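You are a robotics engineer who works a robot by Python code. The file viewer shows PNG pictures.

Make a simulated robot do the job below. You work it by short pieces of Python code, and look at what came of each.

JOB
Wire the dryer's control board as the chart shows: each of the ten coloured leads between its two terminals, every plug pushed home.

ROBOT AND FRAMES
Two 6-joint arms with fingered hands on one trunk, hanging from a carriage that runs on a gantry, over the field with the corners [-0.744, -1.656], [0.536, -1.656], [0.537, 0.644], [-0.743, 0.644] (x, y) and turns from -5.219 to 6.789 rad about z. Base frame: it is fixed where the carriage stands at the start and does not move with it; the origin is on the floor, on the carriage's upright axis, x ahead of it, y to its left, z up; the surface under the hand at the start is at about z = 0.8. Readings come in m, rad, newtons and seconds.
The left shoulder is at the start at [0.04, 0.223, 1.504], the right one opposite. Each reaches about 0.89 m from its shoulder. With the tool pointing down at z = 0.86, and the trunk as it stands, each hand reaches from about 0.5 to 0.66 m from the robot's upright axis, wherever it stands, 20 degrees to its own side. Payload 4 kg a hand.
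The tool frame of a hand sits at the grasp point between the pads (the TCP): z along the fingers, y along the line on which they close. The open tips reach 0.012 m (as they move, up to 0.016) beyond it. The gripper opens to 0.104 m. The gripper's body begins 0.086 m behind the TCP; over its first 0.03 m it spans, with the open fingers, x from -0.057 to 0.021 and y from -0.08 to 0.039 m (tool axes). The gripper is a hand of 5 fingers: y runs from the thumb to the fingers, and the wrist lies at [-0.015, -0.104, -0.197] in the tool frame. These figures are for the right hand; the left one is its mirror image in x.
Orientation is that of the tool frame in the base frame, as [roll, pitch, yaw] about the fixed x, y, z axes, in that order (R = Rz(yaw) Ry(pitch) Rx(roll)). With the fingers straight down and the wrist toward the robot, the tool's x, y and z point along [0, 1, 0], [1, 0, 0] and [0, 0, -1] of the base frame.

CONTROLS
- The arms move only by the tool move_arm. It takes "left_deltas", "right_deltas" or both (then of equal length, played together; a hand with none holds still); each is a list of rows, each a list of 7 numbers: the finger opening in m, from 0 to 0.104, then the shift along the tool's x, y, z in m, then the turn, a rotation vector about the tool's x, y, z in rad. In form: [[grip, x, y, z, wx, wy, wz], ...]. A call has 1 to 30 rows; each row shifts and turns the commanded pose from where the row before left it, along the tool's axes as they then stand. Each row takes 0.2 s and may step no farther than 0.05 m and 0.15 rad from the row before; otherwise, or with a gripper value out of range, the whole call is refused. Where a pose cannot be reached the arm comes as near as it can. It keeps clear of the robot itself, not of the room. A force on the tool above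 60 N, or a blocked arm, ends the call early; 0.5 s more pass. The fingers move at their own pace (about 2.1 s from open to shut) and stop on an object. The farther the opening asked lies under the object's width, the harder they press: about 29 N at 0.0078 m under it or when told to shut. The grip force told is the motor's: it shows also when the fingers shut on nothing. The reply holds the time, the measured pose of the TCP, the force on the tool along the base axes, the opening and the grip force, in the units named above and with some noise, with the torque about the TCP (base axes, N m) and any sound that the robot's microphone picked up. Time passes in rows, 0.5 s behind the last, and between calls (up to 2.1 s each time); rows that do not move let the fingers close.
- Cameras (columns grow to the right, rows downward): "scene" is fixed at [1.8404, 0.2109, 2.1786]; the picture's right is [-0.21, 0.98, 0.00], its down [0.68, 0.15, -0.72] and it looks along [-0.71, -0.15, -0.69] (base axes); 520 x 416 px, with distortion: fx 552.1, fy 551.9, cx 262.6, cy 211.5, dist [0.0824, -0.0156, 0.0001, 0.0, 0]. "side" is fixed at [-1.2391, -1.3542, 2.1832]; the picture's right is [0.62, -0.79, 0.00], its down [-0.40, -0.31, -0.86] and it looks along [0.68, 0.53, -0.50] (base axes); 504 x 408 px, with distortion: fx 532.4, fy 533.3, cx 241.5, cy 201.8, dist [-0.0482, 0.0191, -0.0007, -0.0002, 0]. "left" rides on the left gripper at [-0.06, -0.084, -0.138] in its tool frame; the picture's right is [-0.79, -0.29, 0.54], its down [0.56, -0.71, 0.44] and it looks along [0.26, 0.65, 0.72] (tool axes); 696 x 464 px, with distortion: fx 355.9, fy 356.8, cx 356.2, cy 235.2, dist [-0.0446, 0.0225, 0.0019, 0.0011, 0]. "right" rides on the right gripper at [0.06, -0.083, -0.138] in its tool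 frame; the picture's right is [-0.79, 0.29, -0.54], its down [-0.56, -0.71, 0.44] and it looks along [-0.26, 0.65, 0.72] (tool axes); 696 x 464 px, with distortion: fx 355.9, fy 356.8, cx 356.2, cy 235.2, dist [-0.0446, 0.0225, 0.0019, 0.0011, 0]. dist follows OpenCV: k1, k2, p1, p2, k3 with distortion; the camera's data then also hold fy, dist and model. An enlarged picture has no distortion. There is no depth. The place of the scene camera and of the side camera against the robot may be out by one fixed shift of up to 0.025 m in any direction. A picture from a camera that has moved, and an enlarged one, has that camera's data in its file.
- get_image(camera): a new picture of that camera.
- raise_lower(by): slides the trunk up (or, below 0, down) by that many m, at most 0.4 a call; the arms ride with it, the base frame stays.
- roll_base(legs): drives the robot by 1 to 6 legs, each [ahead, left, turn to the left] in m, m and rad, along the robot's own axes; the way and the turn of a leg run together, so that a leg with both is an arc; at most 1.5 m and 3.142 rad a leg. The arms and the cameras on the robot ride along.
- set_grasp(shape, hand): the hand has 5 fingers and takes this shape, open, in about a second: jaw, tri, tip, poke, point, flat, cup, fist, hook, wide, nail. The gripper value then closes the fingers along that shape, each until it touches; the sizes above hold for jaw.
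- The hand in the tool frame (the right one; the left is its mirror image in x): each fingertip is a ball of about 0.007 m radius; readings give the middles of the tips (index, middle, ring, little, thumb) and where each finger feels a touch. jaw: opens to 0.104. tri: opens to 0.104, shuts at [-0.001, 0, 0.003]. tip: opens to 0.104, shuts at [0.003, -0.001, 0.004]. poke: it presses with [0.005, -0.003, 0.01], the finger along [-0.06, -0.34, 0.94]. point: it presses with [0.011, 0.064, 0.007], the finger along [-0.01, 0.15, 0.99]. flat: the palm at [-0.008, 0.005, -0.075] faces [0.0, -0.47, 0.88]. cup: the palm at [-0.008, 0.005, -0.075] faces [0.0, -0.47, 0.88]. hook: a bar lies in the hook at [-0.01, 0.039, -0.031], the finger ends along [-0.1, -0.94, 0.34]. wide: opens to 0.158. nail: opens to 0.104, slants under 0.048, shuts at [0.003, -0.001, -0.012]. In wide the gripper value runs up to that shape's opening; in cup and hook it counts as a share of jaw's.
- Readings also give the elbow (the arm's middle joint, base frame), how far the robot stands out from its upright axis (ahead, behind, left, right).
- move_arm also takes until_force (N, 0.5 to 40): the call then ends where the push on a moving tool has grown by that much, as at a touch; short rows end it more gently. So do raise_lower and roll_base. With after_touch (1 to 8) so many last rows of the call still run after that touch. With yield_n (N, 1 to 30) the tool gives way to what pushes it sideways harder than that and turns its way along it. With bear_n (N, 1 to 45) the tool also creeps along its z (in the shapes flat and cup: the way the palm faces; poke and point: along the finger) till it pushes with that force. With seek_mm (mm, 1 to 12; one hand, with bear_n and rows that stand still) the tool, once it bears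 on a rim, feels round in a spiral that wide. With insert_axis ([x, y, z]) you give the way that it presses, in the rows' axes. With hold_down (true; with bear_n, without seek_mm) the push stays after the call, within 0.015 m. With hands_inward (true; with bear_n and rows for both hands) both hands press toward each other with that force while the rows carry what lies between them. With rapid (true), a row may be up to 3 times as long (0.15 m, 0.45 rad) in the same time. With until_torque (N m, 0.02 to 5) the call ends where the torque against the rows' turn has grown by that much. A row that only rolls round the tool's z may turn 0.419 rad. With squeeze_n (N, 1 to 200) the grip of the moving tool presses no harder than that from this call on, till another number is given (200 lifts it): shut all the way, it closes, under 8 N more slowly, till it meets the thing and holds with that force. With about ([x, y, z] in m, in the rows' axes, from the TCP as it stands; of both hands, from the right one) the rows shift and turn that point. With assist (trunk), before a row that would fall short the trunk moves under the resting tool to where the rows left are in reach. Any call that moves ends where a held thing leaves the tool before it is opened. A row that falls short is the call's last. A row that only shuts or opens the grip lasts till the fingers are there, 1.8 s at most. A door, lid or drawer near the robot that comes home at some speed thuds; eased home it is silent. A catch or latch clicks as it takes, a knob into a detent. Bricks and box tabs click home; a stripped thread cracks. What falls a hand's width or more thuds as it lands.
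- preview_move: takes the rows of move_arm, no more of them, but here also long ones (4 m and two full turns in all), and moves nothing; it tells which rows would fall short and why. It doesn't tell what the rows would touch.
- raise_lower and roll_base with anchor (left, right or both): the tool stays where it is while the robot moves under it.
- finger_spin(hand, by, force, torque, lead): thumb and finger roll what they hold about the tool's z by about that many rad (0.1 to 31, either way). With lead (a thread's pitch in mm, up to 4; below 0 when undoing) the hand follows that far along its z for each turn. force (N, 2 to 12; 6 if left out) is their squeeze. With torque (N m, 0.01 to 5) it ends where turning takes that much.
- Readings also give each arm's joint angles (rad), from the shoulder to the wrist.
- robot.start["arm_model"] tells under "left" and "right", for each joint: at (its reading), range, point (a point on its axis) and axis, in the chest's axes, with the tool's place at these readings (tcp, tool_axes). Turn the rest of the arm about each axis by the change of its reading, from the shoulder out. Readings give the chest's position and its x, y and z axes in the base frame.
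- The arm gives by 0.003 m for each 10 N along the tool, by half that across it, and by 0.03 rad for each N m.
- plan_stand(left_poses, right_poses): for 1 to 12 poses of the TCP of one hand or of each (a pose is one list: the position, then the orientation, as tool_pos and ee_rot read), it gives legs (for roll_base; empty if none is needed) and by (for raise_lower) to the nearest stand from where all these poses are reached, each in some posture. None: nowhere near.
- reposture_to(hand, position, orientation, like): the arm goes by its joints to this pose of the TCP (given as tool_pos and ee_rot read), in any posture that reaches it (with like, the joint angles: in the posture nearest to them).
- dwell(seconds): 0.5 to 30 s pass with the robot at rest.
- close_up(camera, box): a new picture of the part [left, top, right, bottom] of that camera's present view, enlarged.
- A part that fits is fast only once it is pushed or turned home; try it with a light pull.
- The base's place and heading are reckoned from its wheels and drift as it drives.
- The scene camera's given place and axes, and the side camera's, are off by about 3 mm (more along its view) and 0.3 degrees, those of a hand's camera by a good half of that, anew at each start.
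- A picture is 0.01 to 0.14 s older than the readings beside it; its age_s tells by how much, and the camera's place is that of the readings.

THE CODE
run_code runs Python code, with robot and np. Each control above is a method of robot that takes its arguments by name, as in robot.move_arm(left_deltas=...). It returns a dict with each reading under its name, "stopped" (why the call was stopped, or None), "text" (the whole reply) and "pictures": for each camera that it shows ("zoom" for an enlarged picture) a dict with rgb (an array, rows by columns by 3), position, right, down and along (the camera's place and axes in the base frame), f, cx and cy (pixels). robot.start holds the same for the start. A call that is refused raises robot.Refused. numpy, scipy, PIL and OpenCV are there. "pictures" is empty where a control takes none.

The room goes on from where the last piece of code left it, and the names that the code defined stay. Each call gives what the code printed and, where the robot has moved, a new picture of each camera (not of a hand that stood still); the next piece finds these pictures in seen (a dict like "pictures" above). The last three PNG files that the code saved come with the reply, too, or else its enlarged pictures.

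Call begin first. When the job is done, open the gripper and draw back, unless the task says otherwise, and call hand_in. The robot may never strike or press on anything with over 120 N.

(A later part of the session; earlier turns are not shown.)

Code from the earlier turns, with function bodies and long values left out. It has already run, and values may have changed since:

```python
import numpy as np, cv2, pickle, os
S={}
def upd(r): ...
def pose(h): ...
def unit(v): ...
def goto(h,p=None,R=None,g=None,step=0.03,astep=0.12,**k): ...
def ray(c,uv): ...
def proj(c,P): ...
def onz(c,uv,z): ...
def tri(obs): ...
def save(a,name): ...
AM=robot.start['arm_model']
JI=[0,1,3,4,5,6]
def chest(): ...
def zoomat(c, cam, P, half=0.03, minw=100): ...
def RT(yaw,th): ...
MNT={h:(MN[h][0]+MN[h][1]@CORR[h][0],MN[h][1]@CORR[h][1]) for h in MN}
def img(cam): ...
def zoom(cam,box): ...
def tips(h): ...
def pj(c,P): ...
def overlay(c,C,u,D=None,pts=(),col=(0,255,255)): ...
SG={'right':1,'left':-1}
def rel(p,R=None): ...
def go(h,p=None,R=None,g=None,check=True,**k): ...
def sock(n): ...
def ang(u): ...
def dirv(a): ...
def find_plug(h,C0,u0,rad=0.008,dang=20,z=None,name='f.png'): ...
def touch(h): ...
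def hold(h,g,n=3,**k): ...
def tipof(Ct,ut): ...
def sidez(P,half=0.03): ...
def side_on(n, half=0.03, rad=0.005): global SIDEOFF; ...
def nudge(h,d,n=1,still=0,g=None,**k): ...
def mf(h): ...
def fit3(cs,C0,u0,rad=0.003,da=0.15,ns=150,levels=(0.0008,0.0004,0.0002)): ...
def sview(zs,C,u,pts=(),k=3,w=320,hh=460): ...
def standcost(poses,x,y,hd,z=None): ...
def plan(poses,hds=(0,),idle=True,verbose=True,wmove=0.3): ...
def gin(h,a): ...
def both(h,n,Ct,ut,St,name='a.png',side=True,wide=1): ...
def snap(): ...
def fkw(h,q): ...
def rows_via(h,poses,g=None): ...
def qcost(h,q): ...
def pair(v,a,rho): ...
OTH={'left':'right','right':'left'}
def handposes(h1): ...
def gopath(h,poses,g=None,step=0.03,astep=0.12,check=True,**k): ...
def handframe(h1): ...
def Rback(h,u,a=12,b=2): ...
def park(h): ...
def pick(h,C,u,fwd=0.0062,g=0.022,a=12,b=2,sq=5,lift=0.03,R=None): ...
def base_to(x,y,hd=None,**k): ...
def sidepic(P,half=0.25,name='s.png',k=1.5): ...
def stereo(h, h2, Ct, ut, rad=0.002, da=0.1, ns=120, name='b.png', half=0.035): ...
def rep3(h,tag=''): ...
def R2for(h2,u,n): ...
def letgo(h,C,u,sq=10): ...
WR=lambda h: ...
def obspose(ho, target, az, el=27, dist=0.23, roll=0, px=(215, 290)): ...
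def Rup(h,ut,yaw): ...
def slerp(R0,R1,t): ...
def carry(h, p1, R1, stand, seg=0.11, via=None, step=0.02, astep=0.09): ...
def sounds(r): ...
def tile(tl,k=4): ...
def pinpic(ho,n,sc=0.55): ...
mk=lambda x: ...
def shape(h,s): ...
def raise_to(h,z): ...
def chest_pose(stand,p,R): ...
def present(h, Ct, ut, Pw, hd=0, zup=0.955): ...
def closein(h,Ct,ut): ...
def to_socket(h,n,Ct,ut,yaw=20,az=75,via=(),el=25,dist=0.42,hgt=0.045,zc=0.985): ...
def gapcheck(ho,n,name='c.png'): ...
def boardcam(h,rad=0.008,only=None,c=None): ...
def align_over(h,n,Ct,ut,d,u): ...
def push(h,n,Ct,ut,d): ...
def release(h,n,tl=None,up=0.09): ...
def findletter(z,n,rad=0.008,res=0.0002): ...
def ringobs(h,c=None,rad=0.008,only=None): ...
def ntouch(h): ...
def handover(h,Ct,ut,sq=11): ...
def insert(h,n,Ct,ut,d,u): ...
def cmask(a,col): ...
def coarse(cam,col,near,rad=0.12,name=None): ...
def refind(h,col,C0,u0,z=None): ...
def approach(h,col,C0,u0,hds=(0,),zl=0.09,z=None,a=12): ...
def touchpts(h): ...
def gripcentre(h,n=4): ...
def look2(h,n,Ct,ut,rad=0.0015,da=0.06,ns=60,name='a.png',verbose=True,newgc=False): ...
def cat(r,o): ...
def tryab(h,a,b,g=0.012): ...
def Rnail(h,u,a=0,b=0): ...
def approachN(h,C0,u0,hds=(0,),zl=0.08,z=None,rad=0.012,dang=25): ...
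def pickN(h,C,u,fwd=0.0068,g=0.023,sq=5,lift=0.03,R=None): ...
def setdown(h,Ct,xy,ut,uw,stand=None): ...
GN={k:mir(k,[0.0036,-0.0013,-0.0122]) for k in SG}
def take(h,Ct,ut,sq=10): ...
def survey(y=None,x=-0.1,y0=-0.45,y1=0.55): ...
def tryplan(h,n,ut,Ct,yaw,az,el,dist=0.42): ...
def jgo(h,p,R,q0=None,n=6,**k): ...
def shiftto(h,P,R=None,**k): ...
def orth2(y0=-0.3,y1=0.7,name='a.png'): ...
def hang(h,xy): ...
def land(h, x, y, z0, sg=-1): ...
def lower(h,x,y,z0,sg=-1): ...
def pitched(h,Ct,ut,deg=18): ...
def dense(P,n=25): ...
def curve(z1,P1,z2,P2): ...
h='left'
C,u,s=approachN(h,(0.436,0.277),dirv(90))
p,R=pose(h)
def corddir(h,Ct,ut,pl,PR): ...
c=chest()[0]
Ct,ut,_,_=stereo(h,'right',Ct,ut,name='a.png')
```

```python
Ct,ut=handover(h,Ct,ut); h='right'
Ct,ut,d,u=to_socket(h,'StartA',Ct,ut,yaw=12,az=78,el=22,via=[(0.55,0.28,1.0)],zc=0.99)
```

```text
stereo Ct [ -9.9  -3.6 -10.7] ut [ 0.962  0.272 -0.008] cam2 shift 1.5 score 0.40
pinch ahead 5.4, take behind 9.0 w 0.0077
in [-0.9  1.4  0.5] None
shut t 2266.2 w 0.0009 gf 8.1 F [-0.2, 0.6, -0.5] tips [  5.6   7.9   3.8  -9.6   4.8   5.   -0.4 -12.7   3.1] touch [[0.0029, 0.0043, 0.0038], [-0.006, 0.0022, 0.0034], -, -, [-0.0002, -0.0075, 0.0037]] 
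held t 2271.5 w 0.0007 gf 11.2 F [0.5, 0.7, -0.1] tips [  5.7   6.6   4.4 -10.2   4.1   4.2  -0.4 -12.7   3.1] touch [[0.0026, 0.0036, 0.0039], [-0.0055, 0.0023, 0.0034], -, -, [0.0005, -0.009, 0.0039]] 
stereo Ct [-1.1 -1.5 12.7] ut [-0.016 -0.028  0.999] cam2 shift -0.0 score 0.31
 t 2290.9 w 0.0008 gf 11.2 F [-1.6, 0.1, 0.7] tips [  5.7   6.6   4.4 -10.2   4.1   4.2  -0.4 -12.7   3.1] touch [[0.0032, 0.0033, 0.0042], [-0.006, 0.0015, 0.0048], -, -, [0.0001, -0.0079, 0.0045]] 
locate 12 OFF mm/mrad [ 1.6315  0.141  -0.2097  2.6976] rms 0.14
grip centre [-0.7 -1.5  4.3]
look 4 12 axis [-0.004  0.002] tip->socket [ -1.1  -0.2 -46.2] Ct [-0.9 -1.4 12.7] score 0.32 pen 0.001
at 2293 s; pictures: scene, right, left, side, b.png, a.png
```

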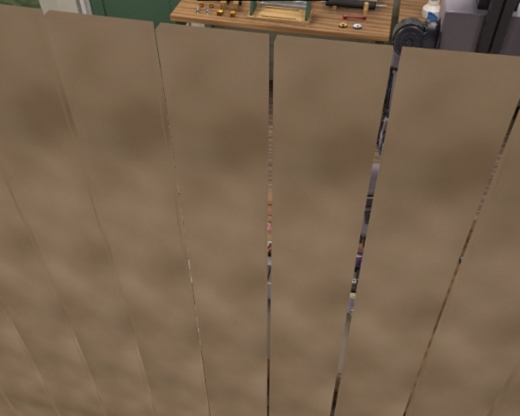

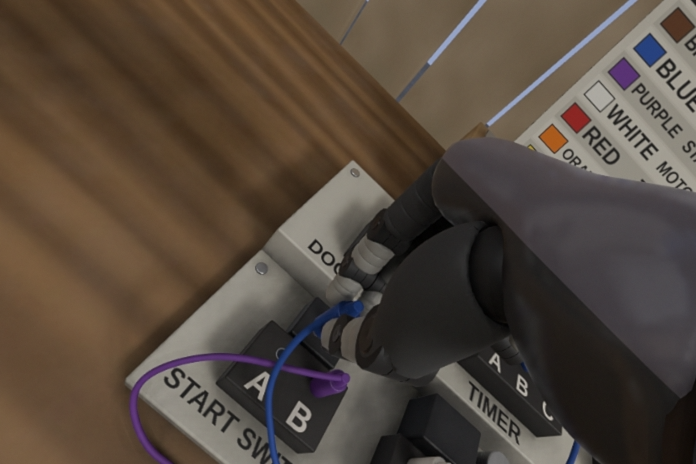

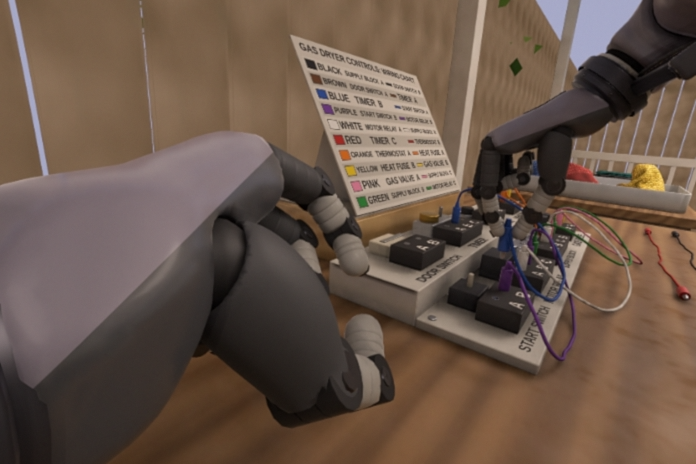

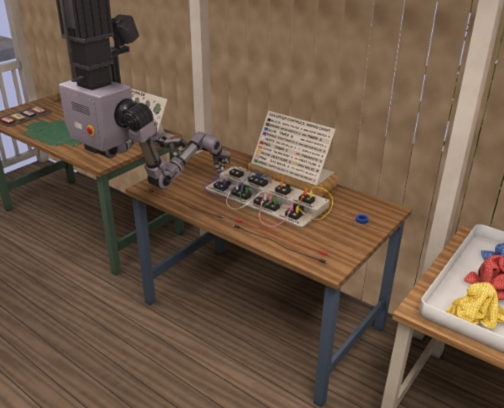

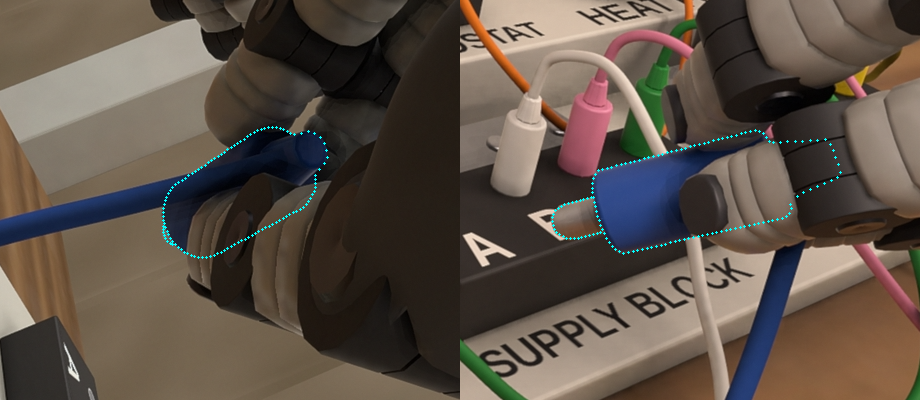

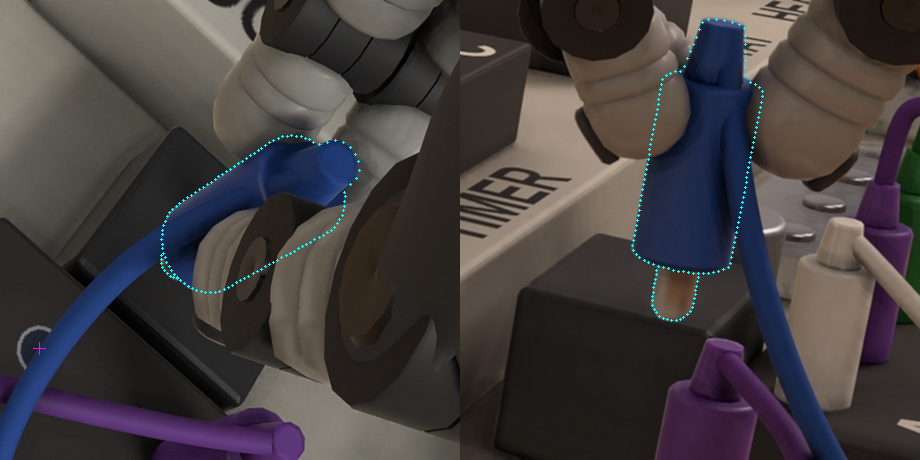

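```python
Ct,ut,d,u=align_over(h,'StartA',Ct,ut,d,u); print(S[h+'_wrist_force'],touch(h))
```

```text
look 1 10 axis [-0.007 -0.   ] tip->socket [  0.3  -0.3 -19.4] Ct [-0.8 -1.4 12.9] score 0.34 pen 0.001
look 1 9 axis [-0.006 -0.003] tip->socket [ 0.4 -0.  -7.5] Ct [-0.5 -1.9 12. ] score 0.31 pen 0.001
[-0.3, -0.4, 0.6] [[0.003, 0.0034, 0.0042], [-0.0062, 0.0021, 0.0048], -, -, [-0.0001, -0.0076, 0.0043]]
at 2295 s; pictures: scene, right, side, a.png
```

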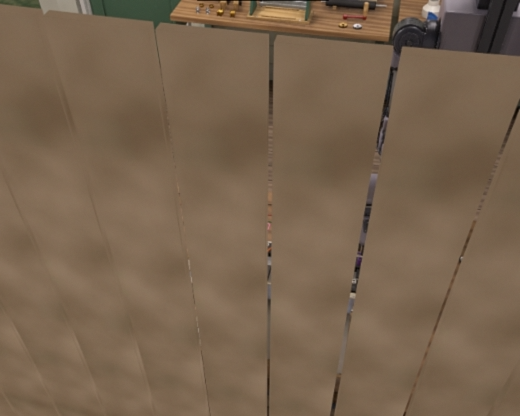

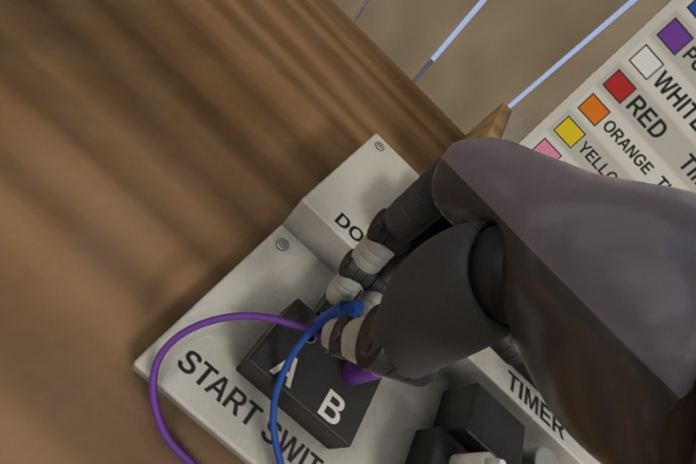

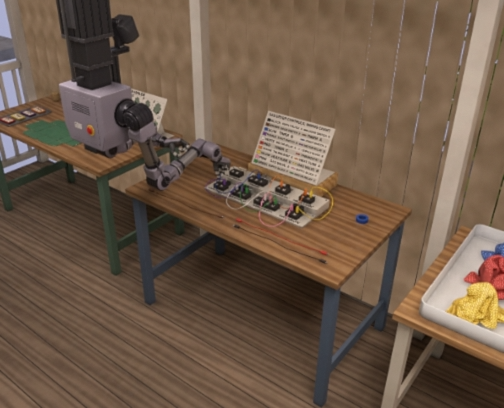

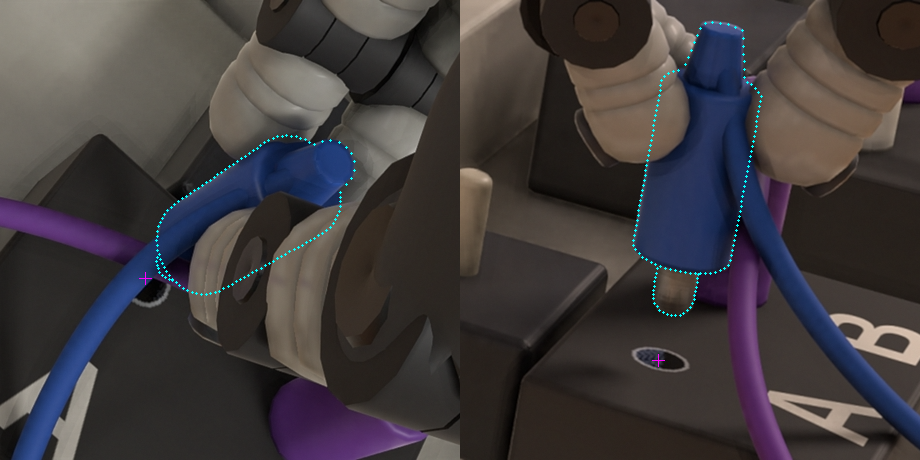

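```python
m2,_=boardcam('left'); P=sock('StartA')+[-0.005,0,0.012]
zl=m2(zoomat(img('left'),'left',P,0.022,minw=70)); zr=zoomat(img('right'),'right',P,0.022,minw=70)
ring=[sock('StartA')+0.00365*np.array([np.cos(a),np.sin(a),0]) for a in np.linspace(0,6.28,24)]
def dots(z,Ps,col=(0,255,0)):
    a=np.ascontiguousarray(z['rgb']).astype(np.uint8).copy()
    for q in np.atleast_2d(proj(z,np.array(Ps))): cv2.circle(a,(int(round(q[0])),int(round(q[1]))),1,col,-1)
    return a
save(np.hstack([dots(zr,ring),dots(zl,ring)]),'c.png')
```

```text
at 2295 s; pictures: c.png
```

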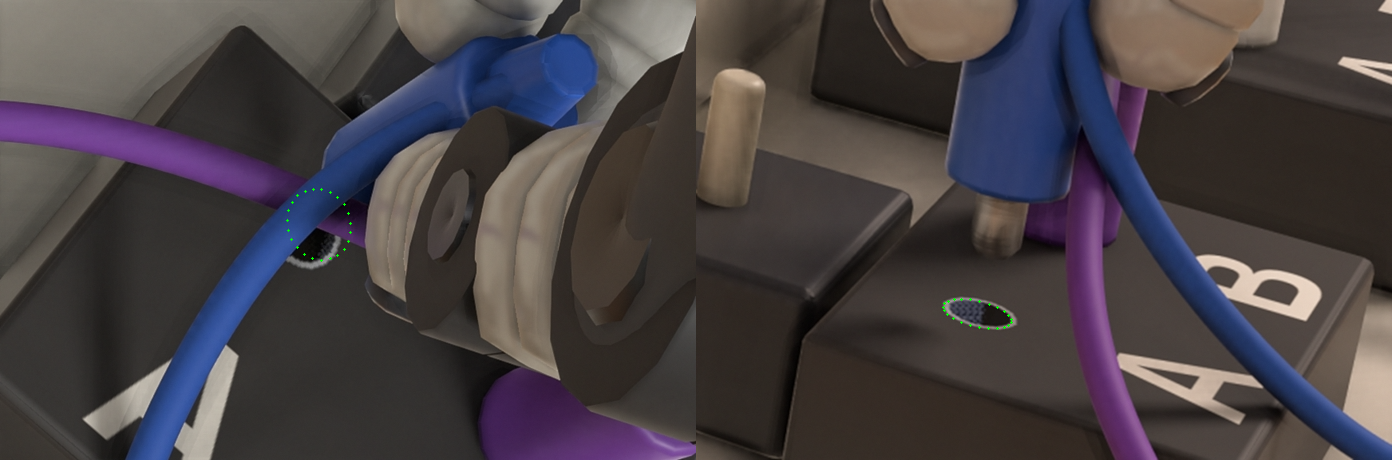

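```python
zr2=dict(zr); zr2['cx']=zr['cx']-10; zr2['cy']=zr['cy']+7
K=curve(zr2,[(365,228),(335,213),(300,197),(250,176),(200,158),(100,132)],zl,[(405,80),(396,150),(388,220),(390,300),(405,370),(435,450)])
print(np.c_[(K[:,:3]-sock('StartA'))*1000,K[:,3]*1000,np.hypot(*(K[:,:2]-sock('StartA')[:2]).T)*1000].round(1))
K=curve(zr2,[(350,170),(300,212),(250,275),(200,345),(160,420)],zl,[(385,40),(400,120),(445,210),(520,305),(600,390),(680,450)])
print(np.c_[(K[:,:3]-sock('StartA'))*1000,K[:,3]*1000,np.hypot(*(K[:,:2]-sock('StartA')[:2]).T)*1000].round(1))
```

```text
[[ -8.7   0.9  22.7   0.1   8.7]
 [ -9.4   3.9  22.6   0.1  10.2]
 [-10.2   7.3  21.9   0.1  12.5]
 [-11.3  11.9  20.6   0.   16.4]
 [-12.6  16.4  19.4   0.   20.6]
 [-15.4  24.5  15.9   0.   29. ]]
[[ -9.3   6.6  29.6   0.1  11.4]
 [-12.8   7.   24.4   0.1  14.6]
 [-17.4   6.2  18.4   0.2  18.4]
 [-22.7   5.1  13.1   0.   23.3]
 [-28.    3.1   7.9   0.1  28.1]]
at 2295 s; pictures: none, as the robot has not moved
```

```python
Q=onz(zr,(309,232),sock('StartA')[2]); sh=Q-sock('StartA'); print(sh*1000)
_bc=boardcam
def boardcam(hh,**k):
    if hh=='right': return (lambda z:dict(z,position=np.array(z['position'])-sh)),0
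    return _bc(hh,**k)
for i in range(2): Ct,ut,d,u=look2(h,'StartA',Ct,ut)
```

```text
[-1.4501  0.3641  0.    ]
look 0 9 axis [-0.006 -0.003] tip->socket [ 0.5 -0.7 -7.6] Ct [-0.3 -2.3 11.4] score 0.31 pen 0.003
look 0 9 axis [-0.005 -0.004] tip->socket [ 0.5 -0.7 -7.7] Ct [-0.3 -2.3 11.4] score 0.31 pen 0.003
at 2295 s; pictures: a.png
```

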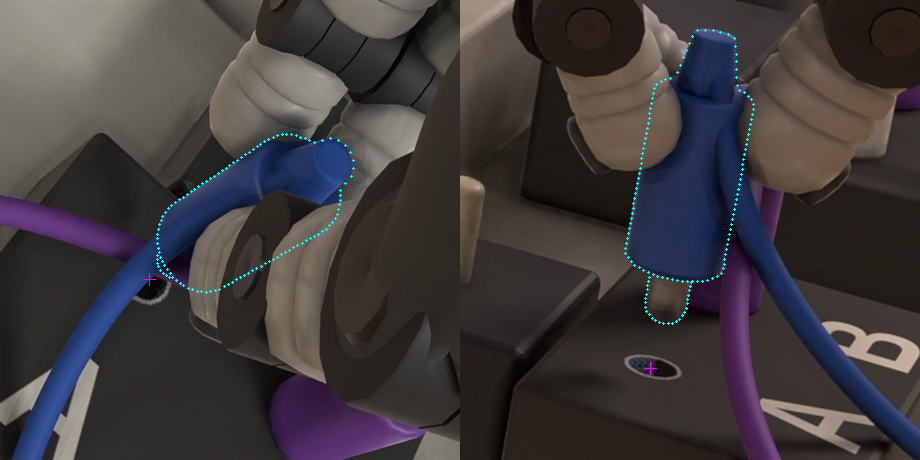

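```python
boardcam=_bc
Ct0=np.array([-0.00085,-0.0014,0.0128]); p,R=pose(h)
def reloff(h,zown,ringpx,Ct,ut,zob,tippx,ringpx2):
    p,R=pose(h); Rc=R@MNT[h][1]; z=dict(zown,position=R@(MNT[h][0]-tipof(Ct,ut)),right=Rc[:,0],down=Rc[:,1],along=Rc[:,2])
    o2,rt=ray(zob,tippx); D=np.linalg.norm(o2-(p+R@tipof(Ct,ut)))
    return tri([(z,ringpx),(dict(zob,position=-rt*D),ringpx2)])
# pin's end = centre of its round end + 2.75 mm down
c0=np.array([998-696,233.]); o2,r0=ray(zl,c0); X=o2+r0*np.linalg.norm(o2-sock('StartA')); tp=proj(zl,X+[0,0,-0.00275]); print(tp)
dd,e=reloff(h,zr,(309,232),Ct0,ut,zl,tp,(980-696,313)); print(dd*1000,e*1000)
```

```text
[297.7544 255.2224]
[ 0.3304 -0.6435 -7.561 ] [0.102 0.102]
at 2295 s; pictures: none, as the robot has not moved
```

```python
Ct,ut,tl=push(h,'StartA',Ct0,ut,np.array([0.0008,-0.0011,-0.0076])); release(h,'StartA',tl)
```

```text
look 1 9 axis [-0.031  0.009] tip->socket [0.1 0.3 1.8] Ct [-0.5 -1.8 12.4] score 0.31 pen 0.001
   F [-0.74  0.61  3.01]
look 1 9 axis [-0.052  0.025] tip->socket [0.3 0.2 3.9] Ct [-0.2 -2.1 11.5] score 0.31 pen 0.001
   F [-0.62  0.29  7.66]
Fz 2.7 3.0 3.3 5.4 5.6 7.2 7.5 7.7 8.6 10.2 11.1 12.9 9.4 SNAP F [-0.9  -0.17  9.41]
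seated at [-2.07  0.18 13.59]
eased [ 0.78 -0.6   2.28]
gap -0.1 mm, lean 1.4 deg, score 0.43, rings 11
at 2319 s; pictures: scene, right, side, a.png, b.png
```

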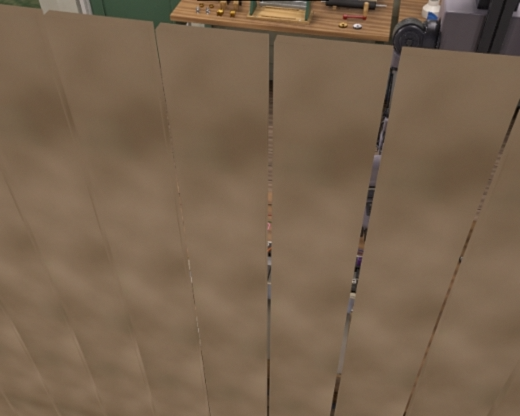

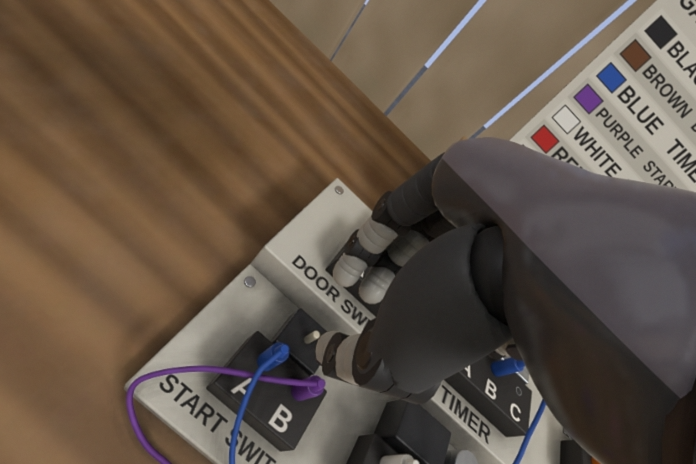

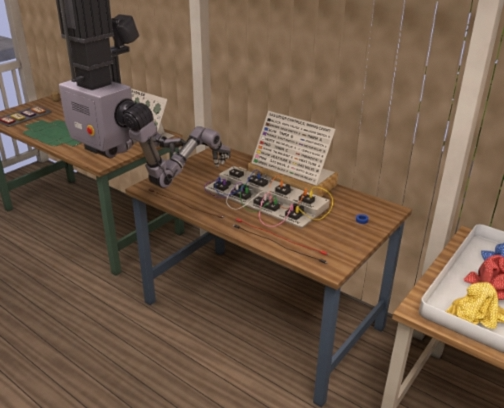

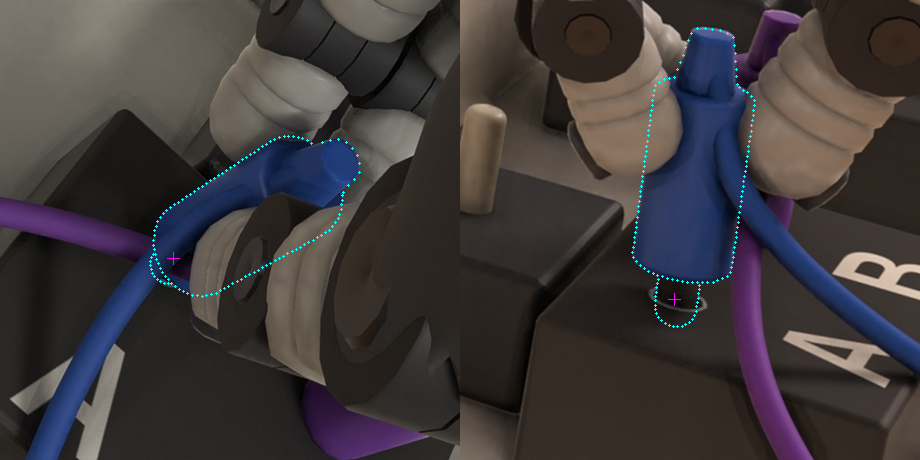

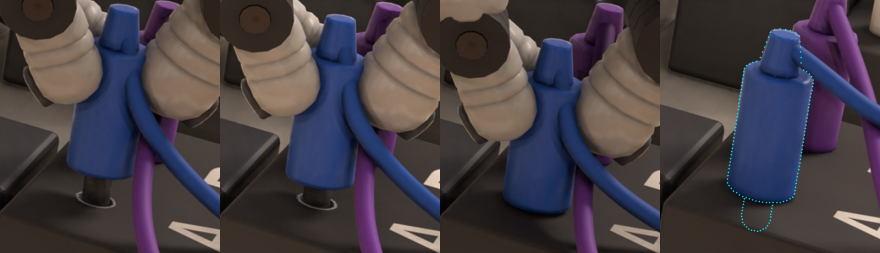

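```python
h='left'
for k in ('right','left'): raise_to(k,1.04)
park('left'); park('right')
C,u,s=approachN(h,(0.403,-0.022),dirv(90))
```

```text
stand [-0.13 -0.41  0.  ]
plug [ 0.4032 -0.0187  0.806 ] ang 92.0 score 0.31
at 2340 s; pictures: scene, right, left, side, f.png
```

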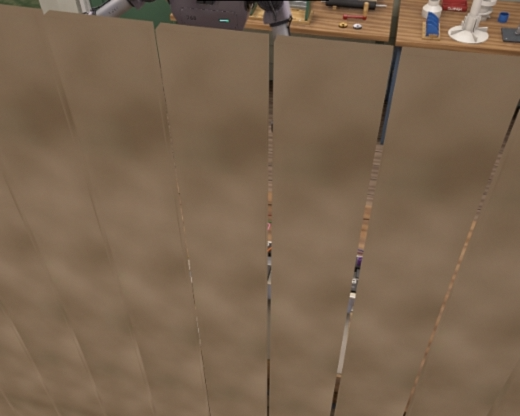

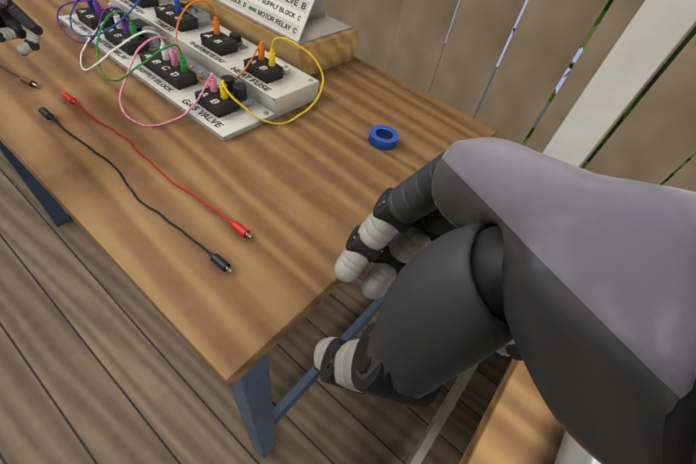

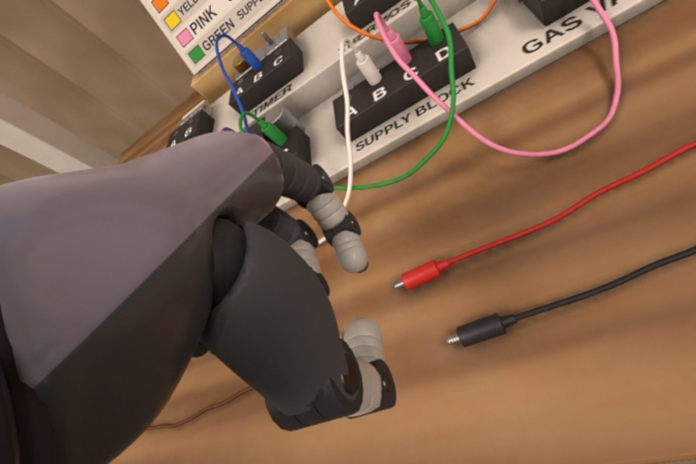

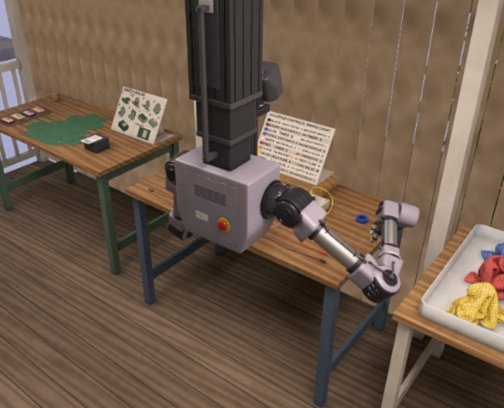

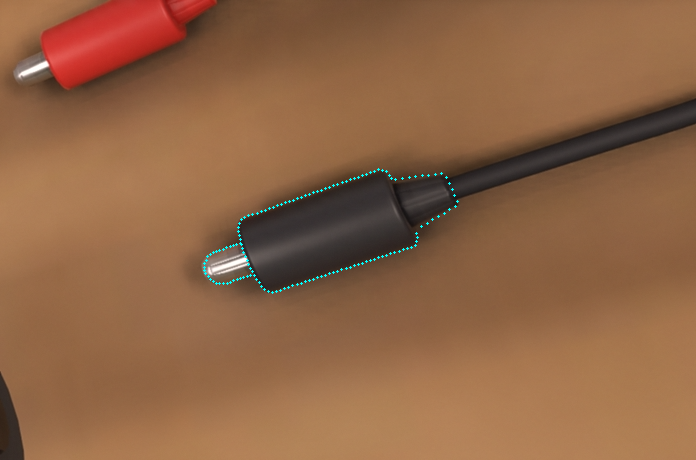

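```python
Ct,ut=pickN(h,C,u,fwd=0.006)
p,R=pose(h); go(h,[p[0],p[1]+0.03,0.92],R,step=0.012)
shiftto(h,[0.405,0.15,0.93],step=0.012)
shiftto(h,[0.41,0.06,1.0],step=0.012)
Ct,ut=present(h,Ct,ut,(0.42,-0.06))
```

```text
down: off [-0.2 -0.3  1.7] touch [[-0.009, 0.0149, -0.0044], -, -, -, [-0.0056, -0.0149, -0.0047]] stop True
shut t 2347.5 w 0.0095 gf 4.8 F [0.1, -0.9, 2.4] tips [ -6.4   9.1 -12.7  -0.4 -14.  -13.2] touch [[-0.0064, 0.006, -0.0103], -, -, -, [-0.0031, -0.0083, -0.0116]] 
Ct [ -7.7  -4.2 -11.1]
lift t 2349.1 w 0.0093 gf 4.7 F [-0.1, 0.8, 0.7] tips [ -6.4   8.9 -11.6  -0.4 -14.  -13.2] touch [[-0.0053, 0.0039, -0.0118], -, -, -, [-0.0014, -0.0083, -0.0129]] 
presented t 2375.1 w 0.0069 gf 2.7 F [-0.3, -0.3, 0.1] tips [ -6.7   7.8 -11.9  -1.  -14.2 -13.1] touch [[-0.0018, 0.004, -0.0082], -, -, -, [0.0001, -0.0079, -0.0082]] 
Traceback (most recent call last):
  File "code174", line 5, in <module>
    Ct,ut=present(h,Ct,ut,(0.42,-0.06))
          ~~~~~~~^^^^^^^^^^^^^^^^^^^^^^
RuntimeError: stopped: stopped in row 16 (left hand): the held thing left the tool; the commanded pose is now the measured one
at 2379 s; pictures: scene, right, left, side
```

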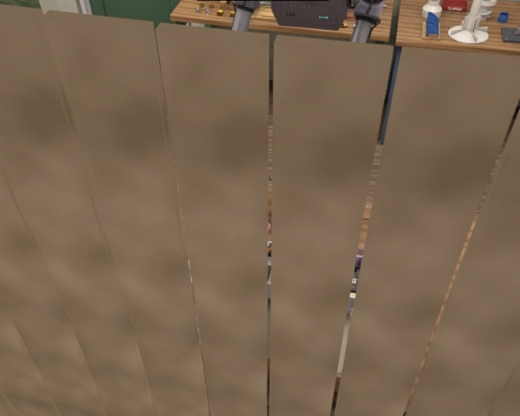

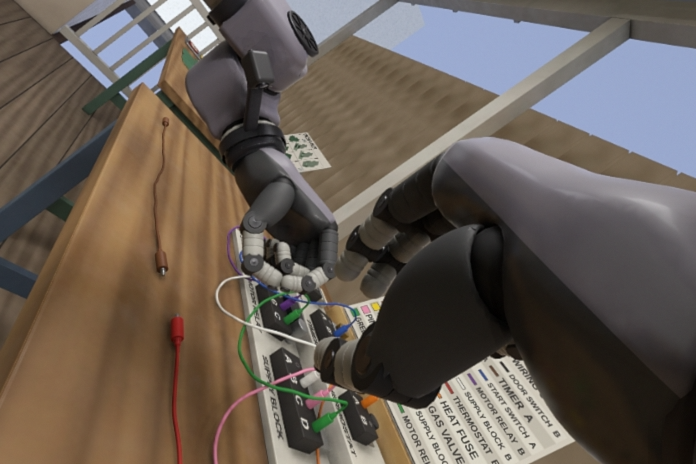

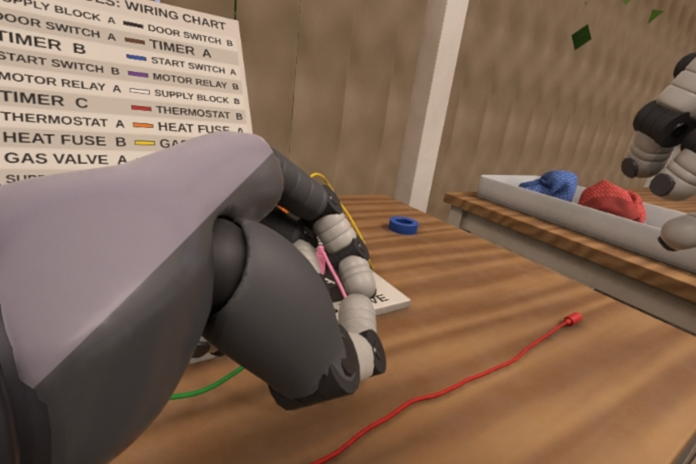

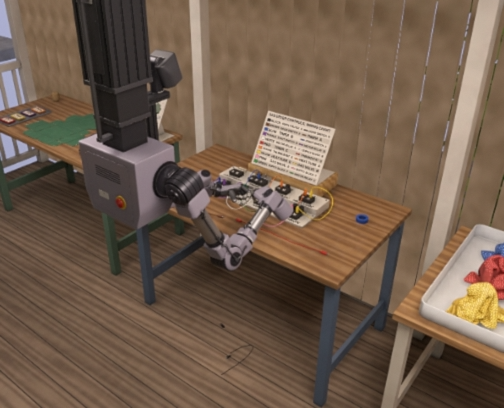

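```python
r=upd(robot.dwell(seconds=2)); print(r['text'])
c=img('side'); z=zoom('side',[170,280,310,393]); save(z['rgb'],'c.png')
print(onz(c,(235,352),0.005))
```

```text
time_s: 2381.4
left_tool_pos: [0.428, -0.067, 0.9426]
left_ee_rot: [2.549, 0.793, 0.931]
left_wrist_force: [0.6, -0.1, 0.3]
left_mean force: [0.04, -0.03, 0.02]
left_ft_torque: [-0.04, -0.01, 0.0]
left_gripper_width: 0.0
left_grasp_force: 5.3
left_shape: nail
left_fingertips: [[-0.0066, 0.0019, -0.0115], [0.0103, -0.0023, -0.0575], [0.0272, -0.0044, -0.0638], [0.0437, -0.0091, -0.0687], [-0.0002, -0.0078, -0.0127]]
left_joint angles: [0.485, -0.161, 0.0, 1.164, 1.051, -0.871, -0.438]
left_elbow: [0.0039, 0.1207, 1.0704]
right_tool_pos: [0.3599, -0.1782, 1.0115]
right_ee_rot: [2.448, 0.32, 2.705]
right_wrist_force: [-0.2, -0.6, -0.9]
right_mean force: [0.12, 0.14, 0.12]
right_ft_torque: [-0.02, -0.03, 0.02]
right_gripper_width: 0.0299
right_grasp_force: 0.1
right_shape: tri
right_fingertips: [[0.0074, 0.0223, 0.0042], [-0.0103, 0.022, 0.0046], [-0.0257, -0.0073, -0.0559], [-0.0416, -0.0086, -0.0611], [0.0006, -0.0226, 0.0034]]
right_joint angles: [0.284, 0.194, 0.0, 1.74, 1.312, -1.199, -1.299]
right_elbow: [-0.0548, -0.336, 1.0391]
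trunk travel left (down, up): [-0.607, 0.193]
robot x, y, heading: [-0.2203, -0.0502, 0.004]
stands out: [0.69, 0.094, 0.287, 0.367]
chest position: [-0.2207, -0.0488, 1.3543]
chest axes: [[1.0, 0.0019, 0.0], [-0.0019, 1.0, 0.0], [0.0, 0.0, 1.0]]
[ 0.3889 -0.028   0.005 ]
at 2381 s; pictures: scene, side, c.png
```

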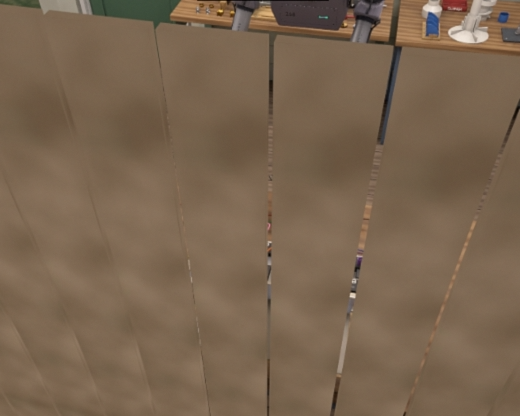

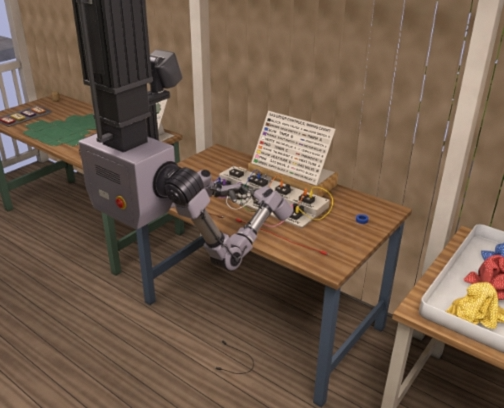

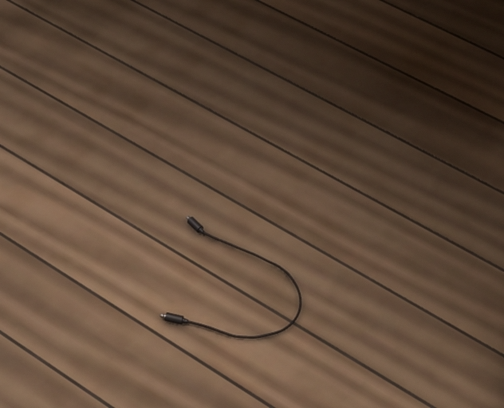

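```python
for nm,a,b in (('p1',(195,225),(189,217)),('p2',(174,318),(162,315))):
    A=onz(z,a,0.0065); B=onz(z,b,0.0065); print(nm,A.round(3),'ang %.0f'%ang(B-A))
print('bend',onz(z,(300,300),0.002).round(3),onz(z,(255,337),0.002).round(3))
for k in ('left','right'): print(k,np.array(AM[k]['range']).round(2).tolist())
print(np.array(AM['left']['point']).round(3),np.array(AM['left']['axis']).round(2),AM['left']['at'])
print('table legs', onz(img('side'),(322,402),0).round(2), onz(img('side'),(150,302),0).round(2))
```

```text
p1 [0.405 0.063 0.006] ang 68
p2 [ 0.242 -0.033  0.006] ang 111
bend [ 0.388 -0.155  0.002] [ 0.291 -0.146  0.002]
left [[-1.15, 2.97], [-0.4, 2.57], [0.0, 0.0], [0.03, 2.51], [-2.86, 2.86], [-2.01, 2.01], [-3.0, 3.0]]
right [[-1.15, 2.97], [-0.4, 2.57], [0.0, 0.0], [0.03, 2.51], [-2.86, 2.86], [-2.01, 2.01], [-3.0, 3.0]]
[[ 0.04   0.152  0.   ]
 [ 0.04   0.223  0.   ]
 [ 0.066  0.238 -0.099]
 [ 0.156  0.273 -0.321]
 [ 0.256  0.273 -0.293]
 [ 0.435  0.326 -0.179]
 [ 0.468  0.326 -0.223]] [[ 0.   -1.    0.  ]
 [ 0.97  0.    0.26]
 [ 0.    0.    0.  ]
 [ 0.04 -0.99 -0.14]
 [-0.84  0.04 -0.54]
 [-0.04 -1.   -0.03]
 [-0.6   0.    0.8 ]] [0.25901, 0.14678, 0.0, 1.88356, 0.13648, -1.49348, 0.0452]
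table legs [ 0.4  -0.58  0.  ] [0.39 0.65 0.  ]
at 2381 s; pictures: none, as the robot has not moved
```

```python
C0=np.array([0.242,-0.033,0.0065]); u0=dirv(111); Rf=Rnail('left',u0)
Pp=C0+u0*0.006-Rf@GN['left']; Pl=C0+u0*0.035+[0,0,0.08]
out=[]
for hd in (0,15,30):
  for x in np.arange(-0.25,0.03,0.03):
    for y in np.arange(-0.50,-0.1,0.04):
        c,qs=standcost([('left',Pp,Rf),('left',Pl,Rf)],x,y,hd,z=0.752); out.append((c,x,y,hd,qs))
out.sort(key=lambda t:t[0])
for o in out[:6]+[o for o in out if o[3]==0][:4]: print(np.round(o[:4],2),[q[JI].round(2) for q in o[4]])
sc=img('scene'); print('rear table front edge',onz(sc,(200,22),0.8).round(2),onz(sc,(500,48),0.8).round(2))
```

```text
[ 0.55 -0.1  -0.3   0.  ] [array([-0.15, -0.03,  0.86, -1.2 , -0.38,  1.64]), array([-0.34, -0.05,  1.44, -0.65, -0.63,  0.99])]
[ 0.57 -0.13 -0.3   0.  ] [array([-0.06, -0.03,  0.78, -1.19, -0.38,  1.63]), array([-0.26, -0.05,  1.39, -0.63, -0.65,  0.97])]
[ 0.58 -0.07 -0.3   0.  ] [array([-0.23, -0.02,  0.92, -1.23, -0.37,  1.67]), array([-0.42, -0.05,  1.49, -0.67, -0.61,  1.02])]
[ 0.64 -0.04 -0.3   0.  ] [array([-0.3 , -0.02,  0.98, -1.28, -0.36,  1.73]), array([-0.49, -0.04,  1.53, -0.7 , -0.57,  1.06])]
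[ 0.66 -0.1  -0.34  0.  ] [array([-0.14,  0.04,  0.85, -1.11, -0.34,  1.59]), array([-0.33,  0.05,  1.44, -0.54, -0.63,  0.97])]
[ 0.69 -0.07 -0.34  0.  ] [array([-0.22,  0.04,  0.92, -1.14, -0.34,  1.63]), array([-0.41,  0.05,  1.49, -0.56, -0.6 ,  1.  ])]
[ 0.55 -0.1  -0.3   0.  ] [array([-0.15, -0.03,  0.86, -1.2 , -0.38,  1.64]), array([-0.34, -0.05,  1.44, -0.65, -0.63,  0.99])]
[ 0.57 -0.13 -0.3   0.  ] [array([-0.06, -0.03,  0.78, -1.19, -0.38,  1.63]), array([-0.26, -0.05,  1.39, -0.63, -0.65,  0.97])]
[ 0.58 -0.07 -0.3   0.  ] [array([-0.23, -0.02,  0.92, -1.23, -0.37,  1.67]), array([-0.42, -0.05,  1.49, -0.67, -0.61,  1.02])]
[ 0.64 -0.04 -0.3   0.  ] [array([-0.3 , -0.02,  0.98, -1.28, -0.36,  1.73]), array([-0.49, -0.04,  1.53, -0.7 , -0.57,  1.06])]
rear table front edge [-0.98 -0.76  0.8 ] [-1.    0.83  0.8 ]
at 2381 s; pictures: none, as the robot has not moved
```

```python
for hd in (15,30): 
    o=[o for o in out if o[3]==hd][0]; print(np.round(o[:4],2),[q[JI].round(2) for q in o[4]])
hold('left',0.024,2)
p,R=pose('right'); goto('right',p-R[:,2]*0.05,step=0.02)
raise_to('left',1.03); park('right'); park('left')
base_to(-0.42,-0.30,0); print(S['stands out'])
# low postures, relative to the chest
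pl_c=Pl+[0,0,0.06]-np.array([-0.12,-0.30,0.752])
jgo('left',*rel(pl_c,Rf),q0=[-0.3,-0.05,0,1.44,-0.65,-0.63,0.99])
jgo('right',*rel([0.30,-0.33,-0.50],RT(0,0)))
print(S['stands out'],pose('left')[0],pose('right')[0],S['left_elbow'],S['right_elbow'],S['left_joint angles'],S['right_joint angles'])
```

```text
[ 1.6  -0.04 -0.38 15.  ] [array([-0.1 ,  0.  ,  0.83, -1.08, -0.21,  1.32]), array([-0.28, -0.01,  1.45, -0.36, -0.57,  0.56])]
[ 1.54  0.02 -0.5  30.  ] [array([ 0.11,  0.05,  0.75,  0.03, -0.22,  0.04]), array([-0.08,  0.12,  1.32,  0.09, -0.6 ,  0.04])]
[0.527, 0.094, 0.589, 0.586]
[0.409, 0.191, 0.366, 0.407] [-0.0697  0.0007  0.7487] [-0.1183 -0.633   0.8559] [-0.4666, -0.1039, 1.0158] [-0.5412, -0.6437, 1.0723] [-0.34, -0.065, 0.0, 1.677, -0.52, -0.824, 0.798] [-0.616, 0.351, 0.0, 2.215, 0.129, -0.937, 0.257]
at 2402 s; pictures: scene, right, left, side
```

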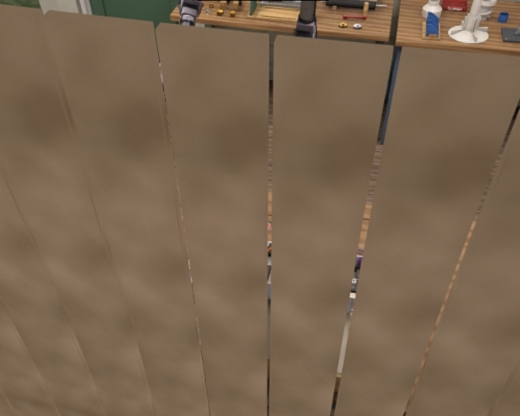

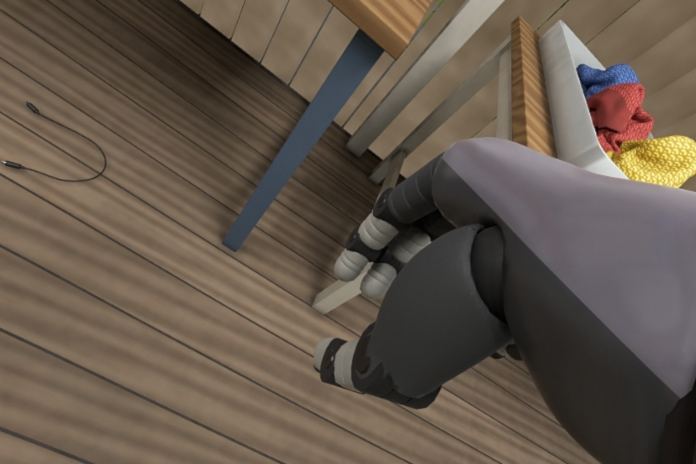

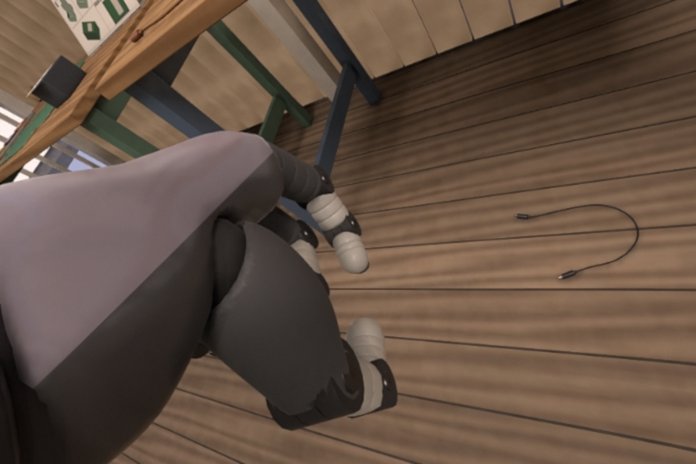

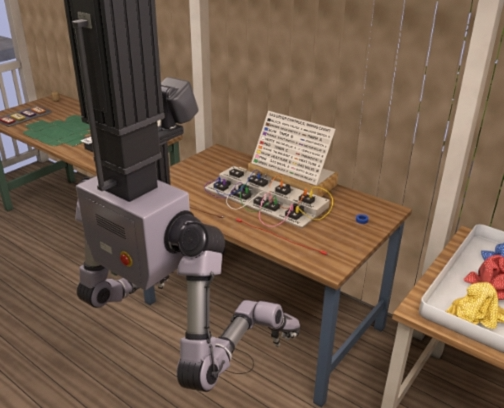

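```python
for by in (-0.30,-0.295):
    r=upd(robot.raise_lower(by=by,until_force=10)); print(chest()[0],pose('left')[0],r['stopped'])
    assert not r['stopped']
base_to(-0.12,-0.30,0); print(S['stands out'],S['trunk travel left (down, up)'],pose('left')[0])
cl=img('left'); cr=img('right')
zl=zoomat(cl,'left',C0,0.05); zr=zoomat(cr,'right',C0,0.05)
save(np.hstack([overlay(z,C0,u0) for z in (zl,zr) if z is not None]),'c.png')
```

```text
[-0.4189 -0.3009  1.056 ] [-0.0693 -0.0008  0.4488] None
[-0.4184 -0.3015  0.7633] [-0.0694 -0.0003  0.1536] None
[0.408, 0.19, 0.366, 0.407] [-0.014, 0.786] [0.2274 0.0015 0.1533]
at 2442 s; pictures: scene, right, left, side, c.png
```

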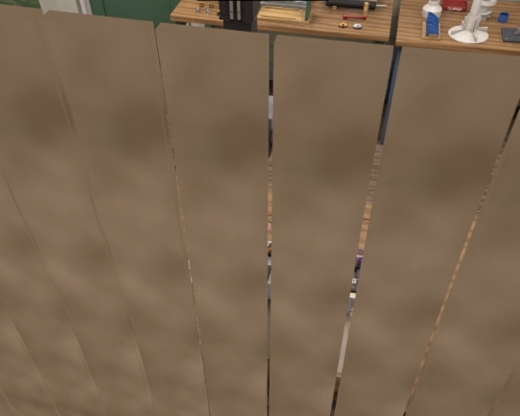

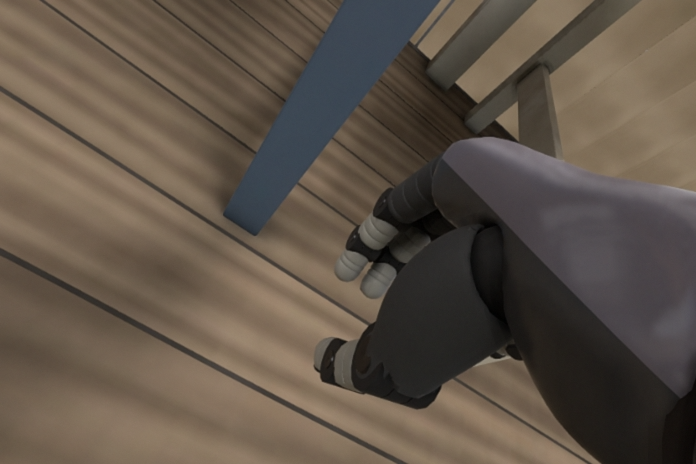

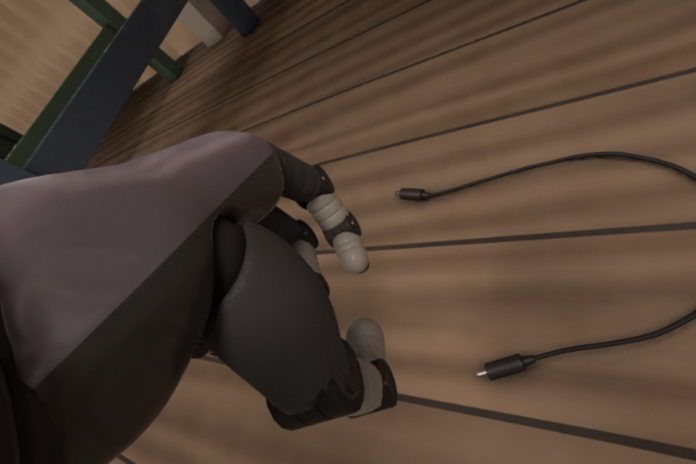

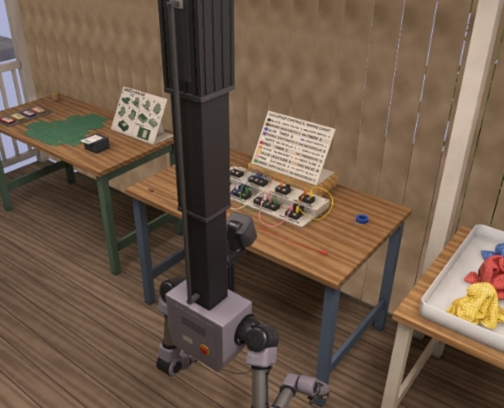

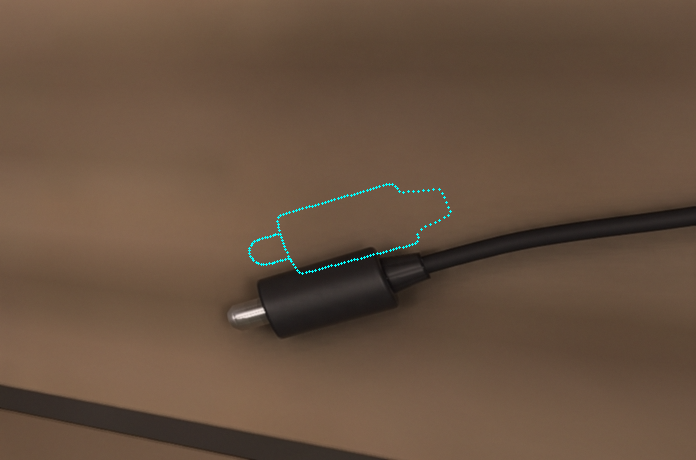

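```python
h='left'
C1=onz(zl,(328,292),0.0065); print(C1)
upd(robot.raise_lower(by=-0.012))
go(h,C1+u0*0.035+[0,0,0.075],Rf); hold(h,0.024,3)
C,u,s=find_plug(h,C1,u0,rad=0.008,dang=20,z=0.0065)
za=zoomat(img(h),h,C,0.03)
go(h,C+u*0.07+[0.04,0,0.06],Rf); zb=zoomat(img(h),h,C,0.03)
C3,u3,s3=fit3([zl,za,zb],C,u,rad=0.003,da=0.05,ns=100); print(C3,u3,s3)
save(np.hstack([overlay(z,C3,u3)[:,120:580] for z in (zl,za,zb)]),'c.png'); print(S['left_joint angles'])
```

```text
[ 0.2281 -0.0295  0.0065]
plug [ 0.2286 -0.0289  0.0065] ang 112.4 score 0.27
[ 0.2281 -0.0293  0.007 ] [-0.3829  0.9237 -0.015 ] 0.23060791194438934
[-0.216, 0.038, 0.0, 1.286, -0.579, -0.595, 1.002]
at 2446 s; pictures: scene, right, left, side, f.png, c.png
```

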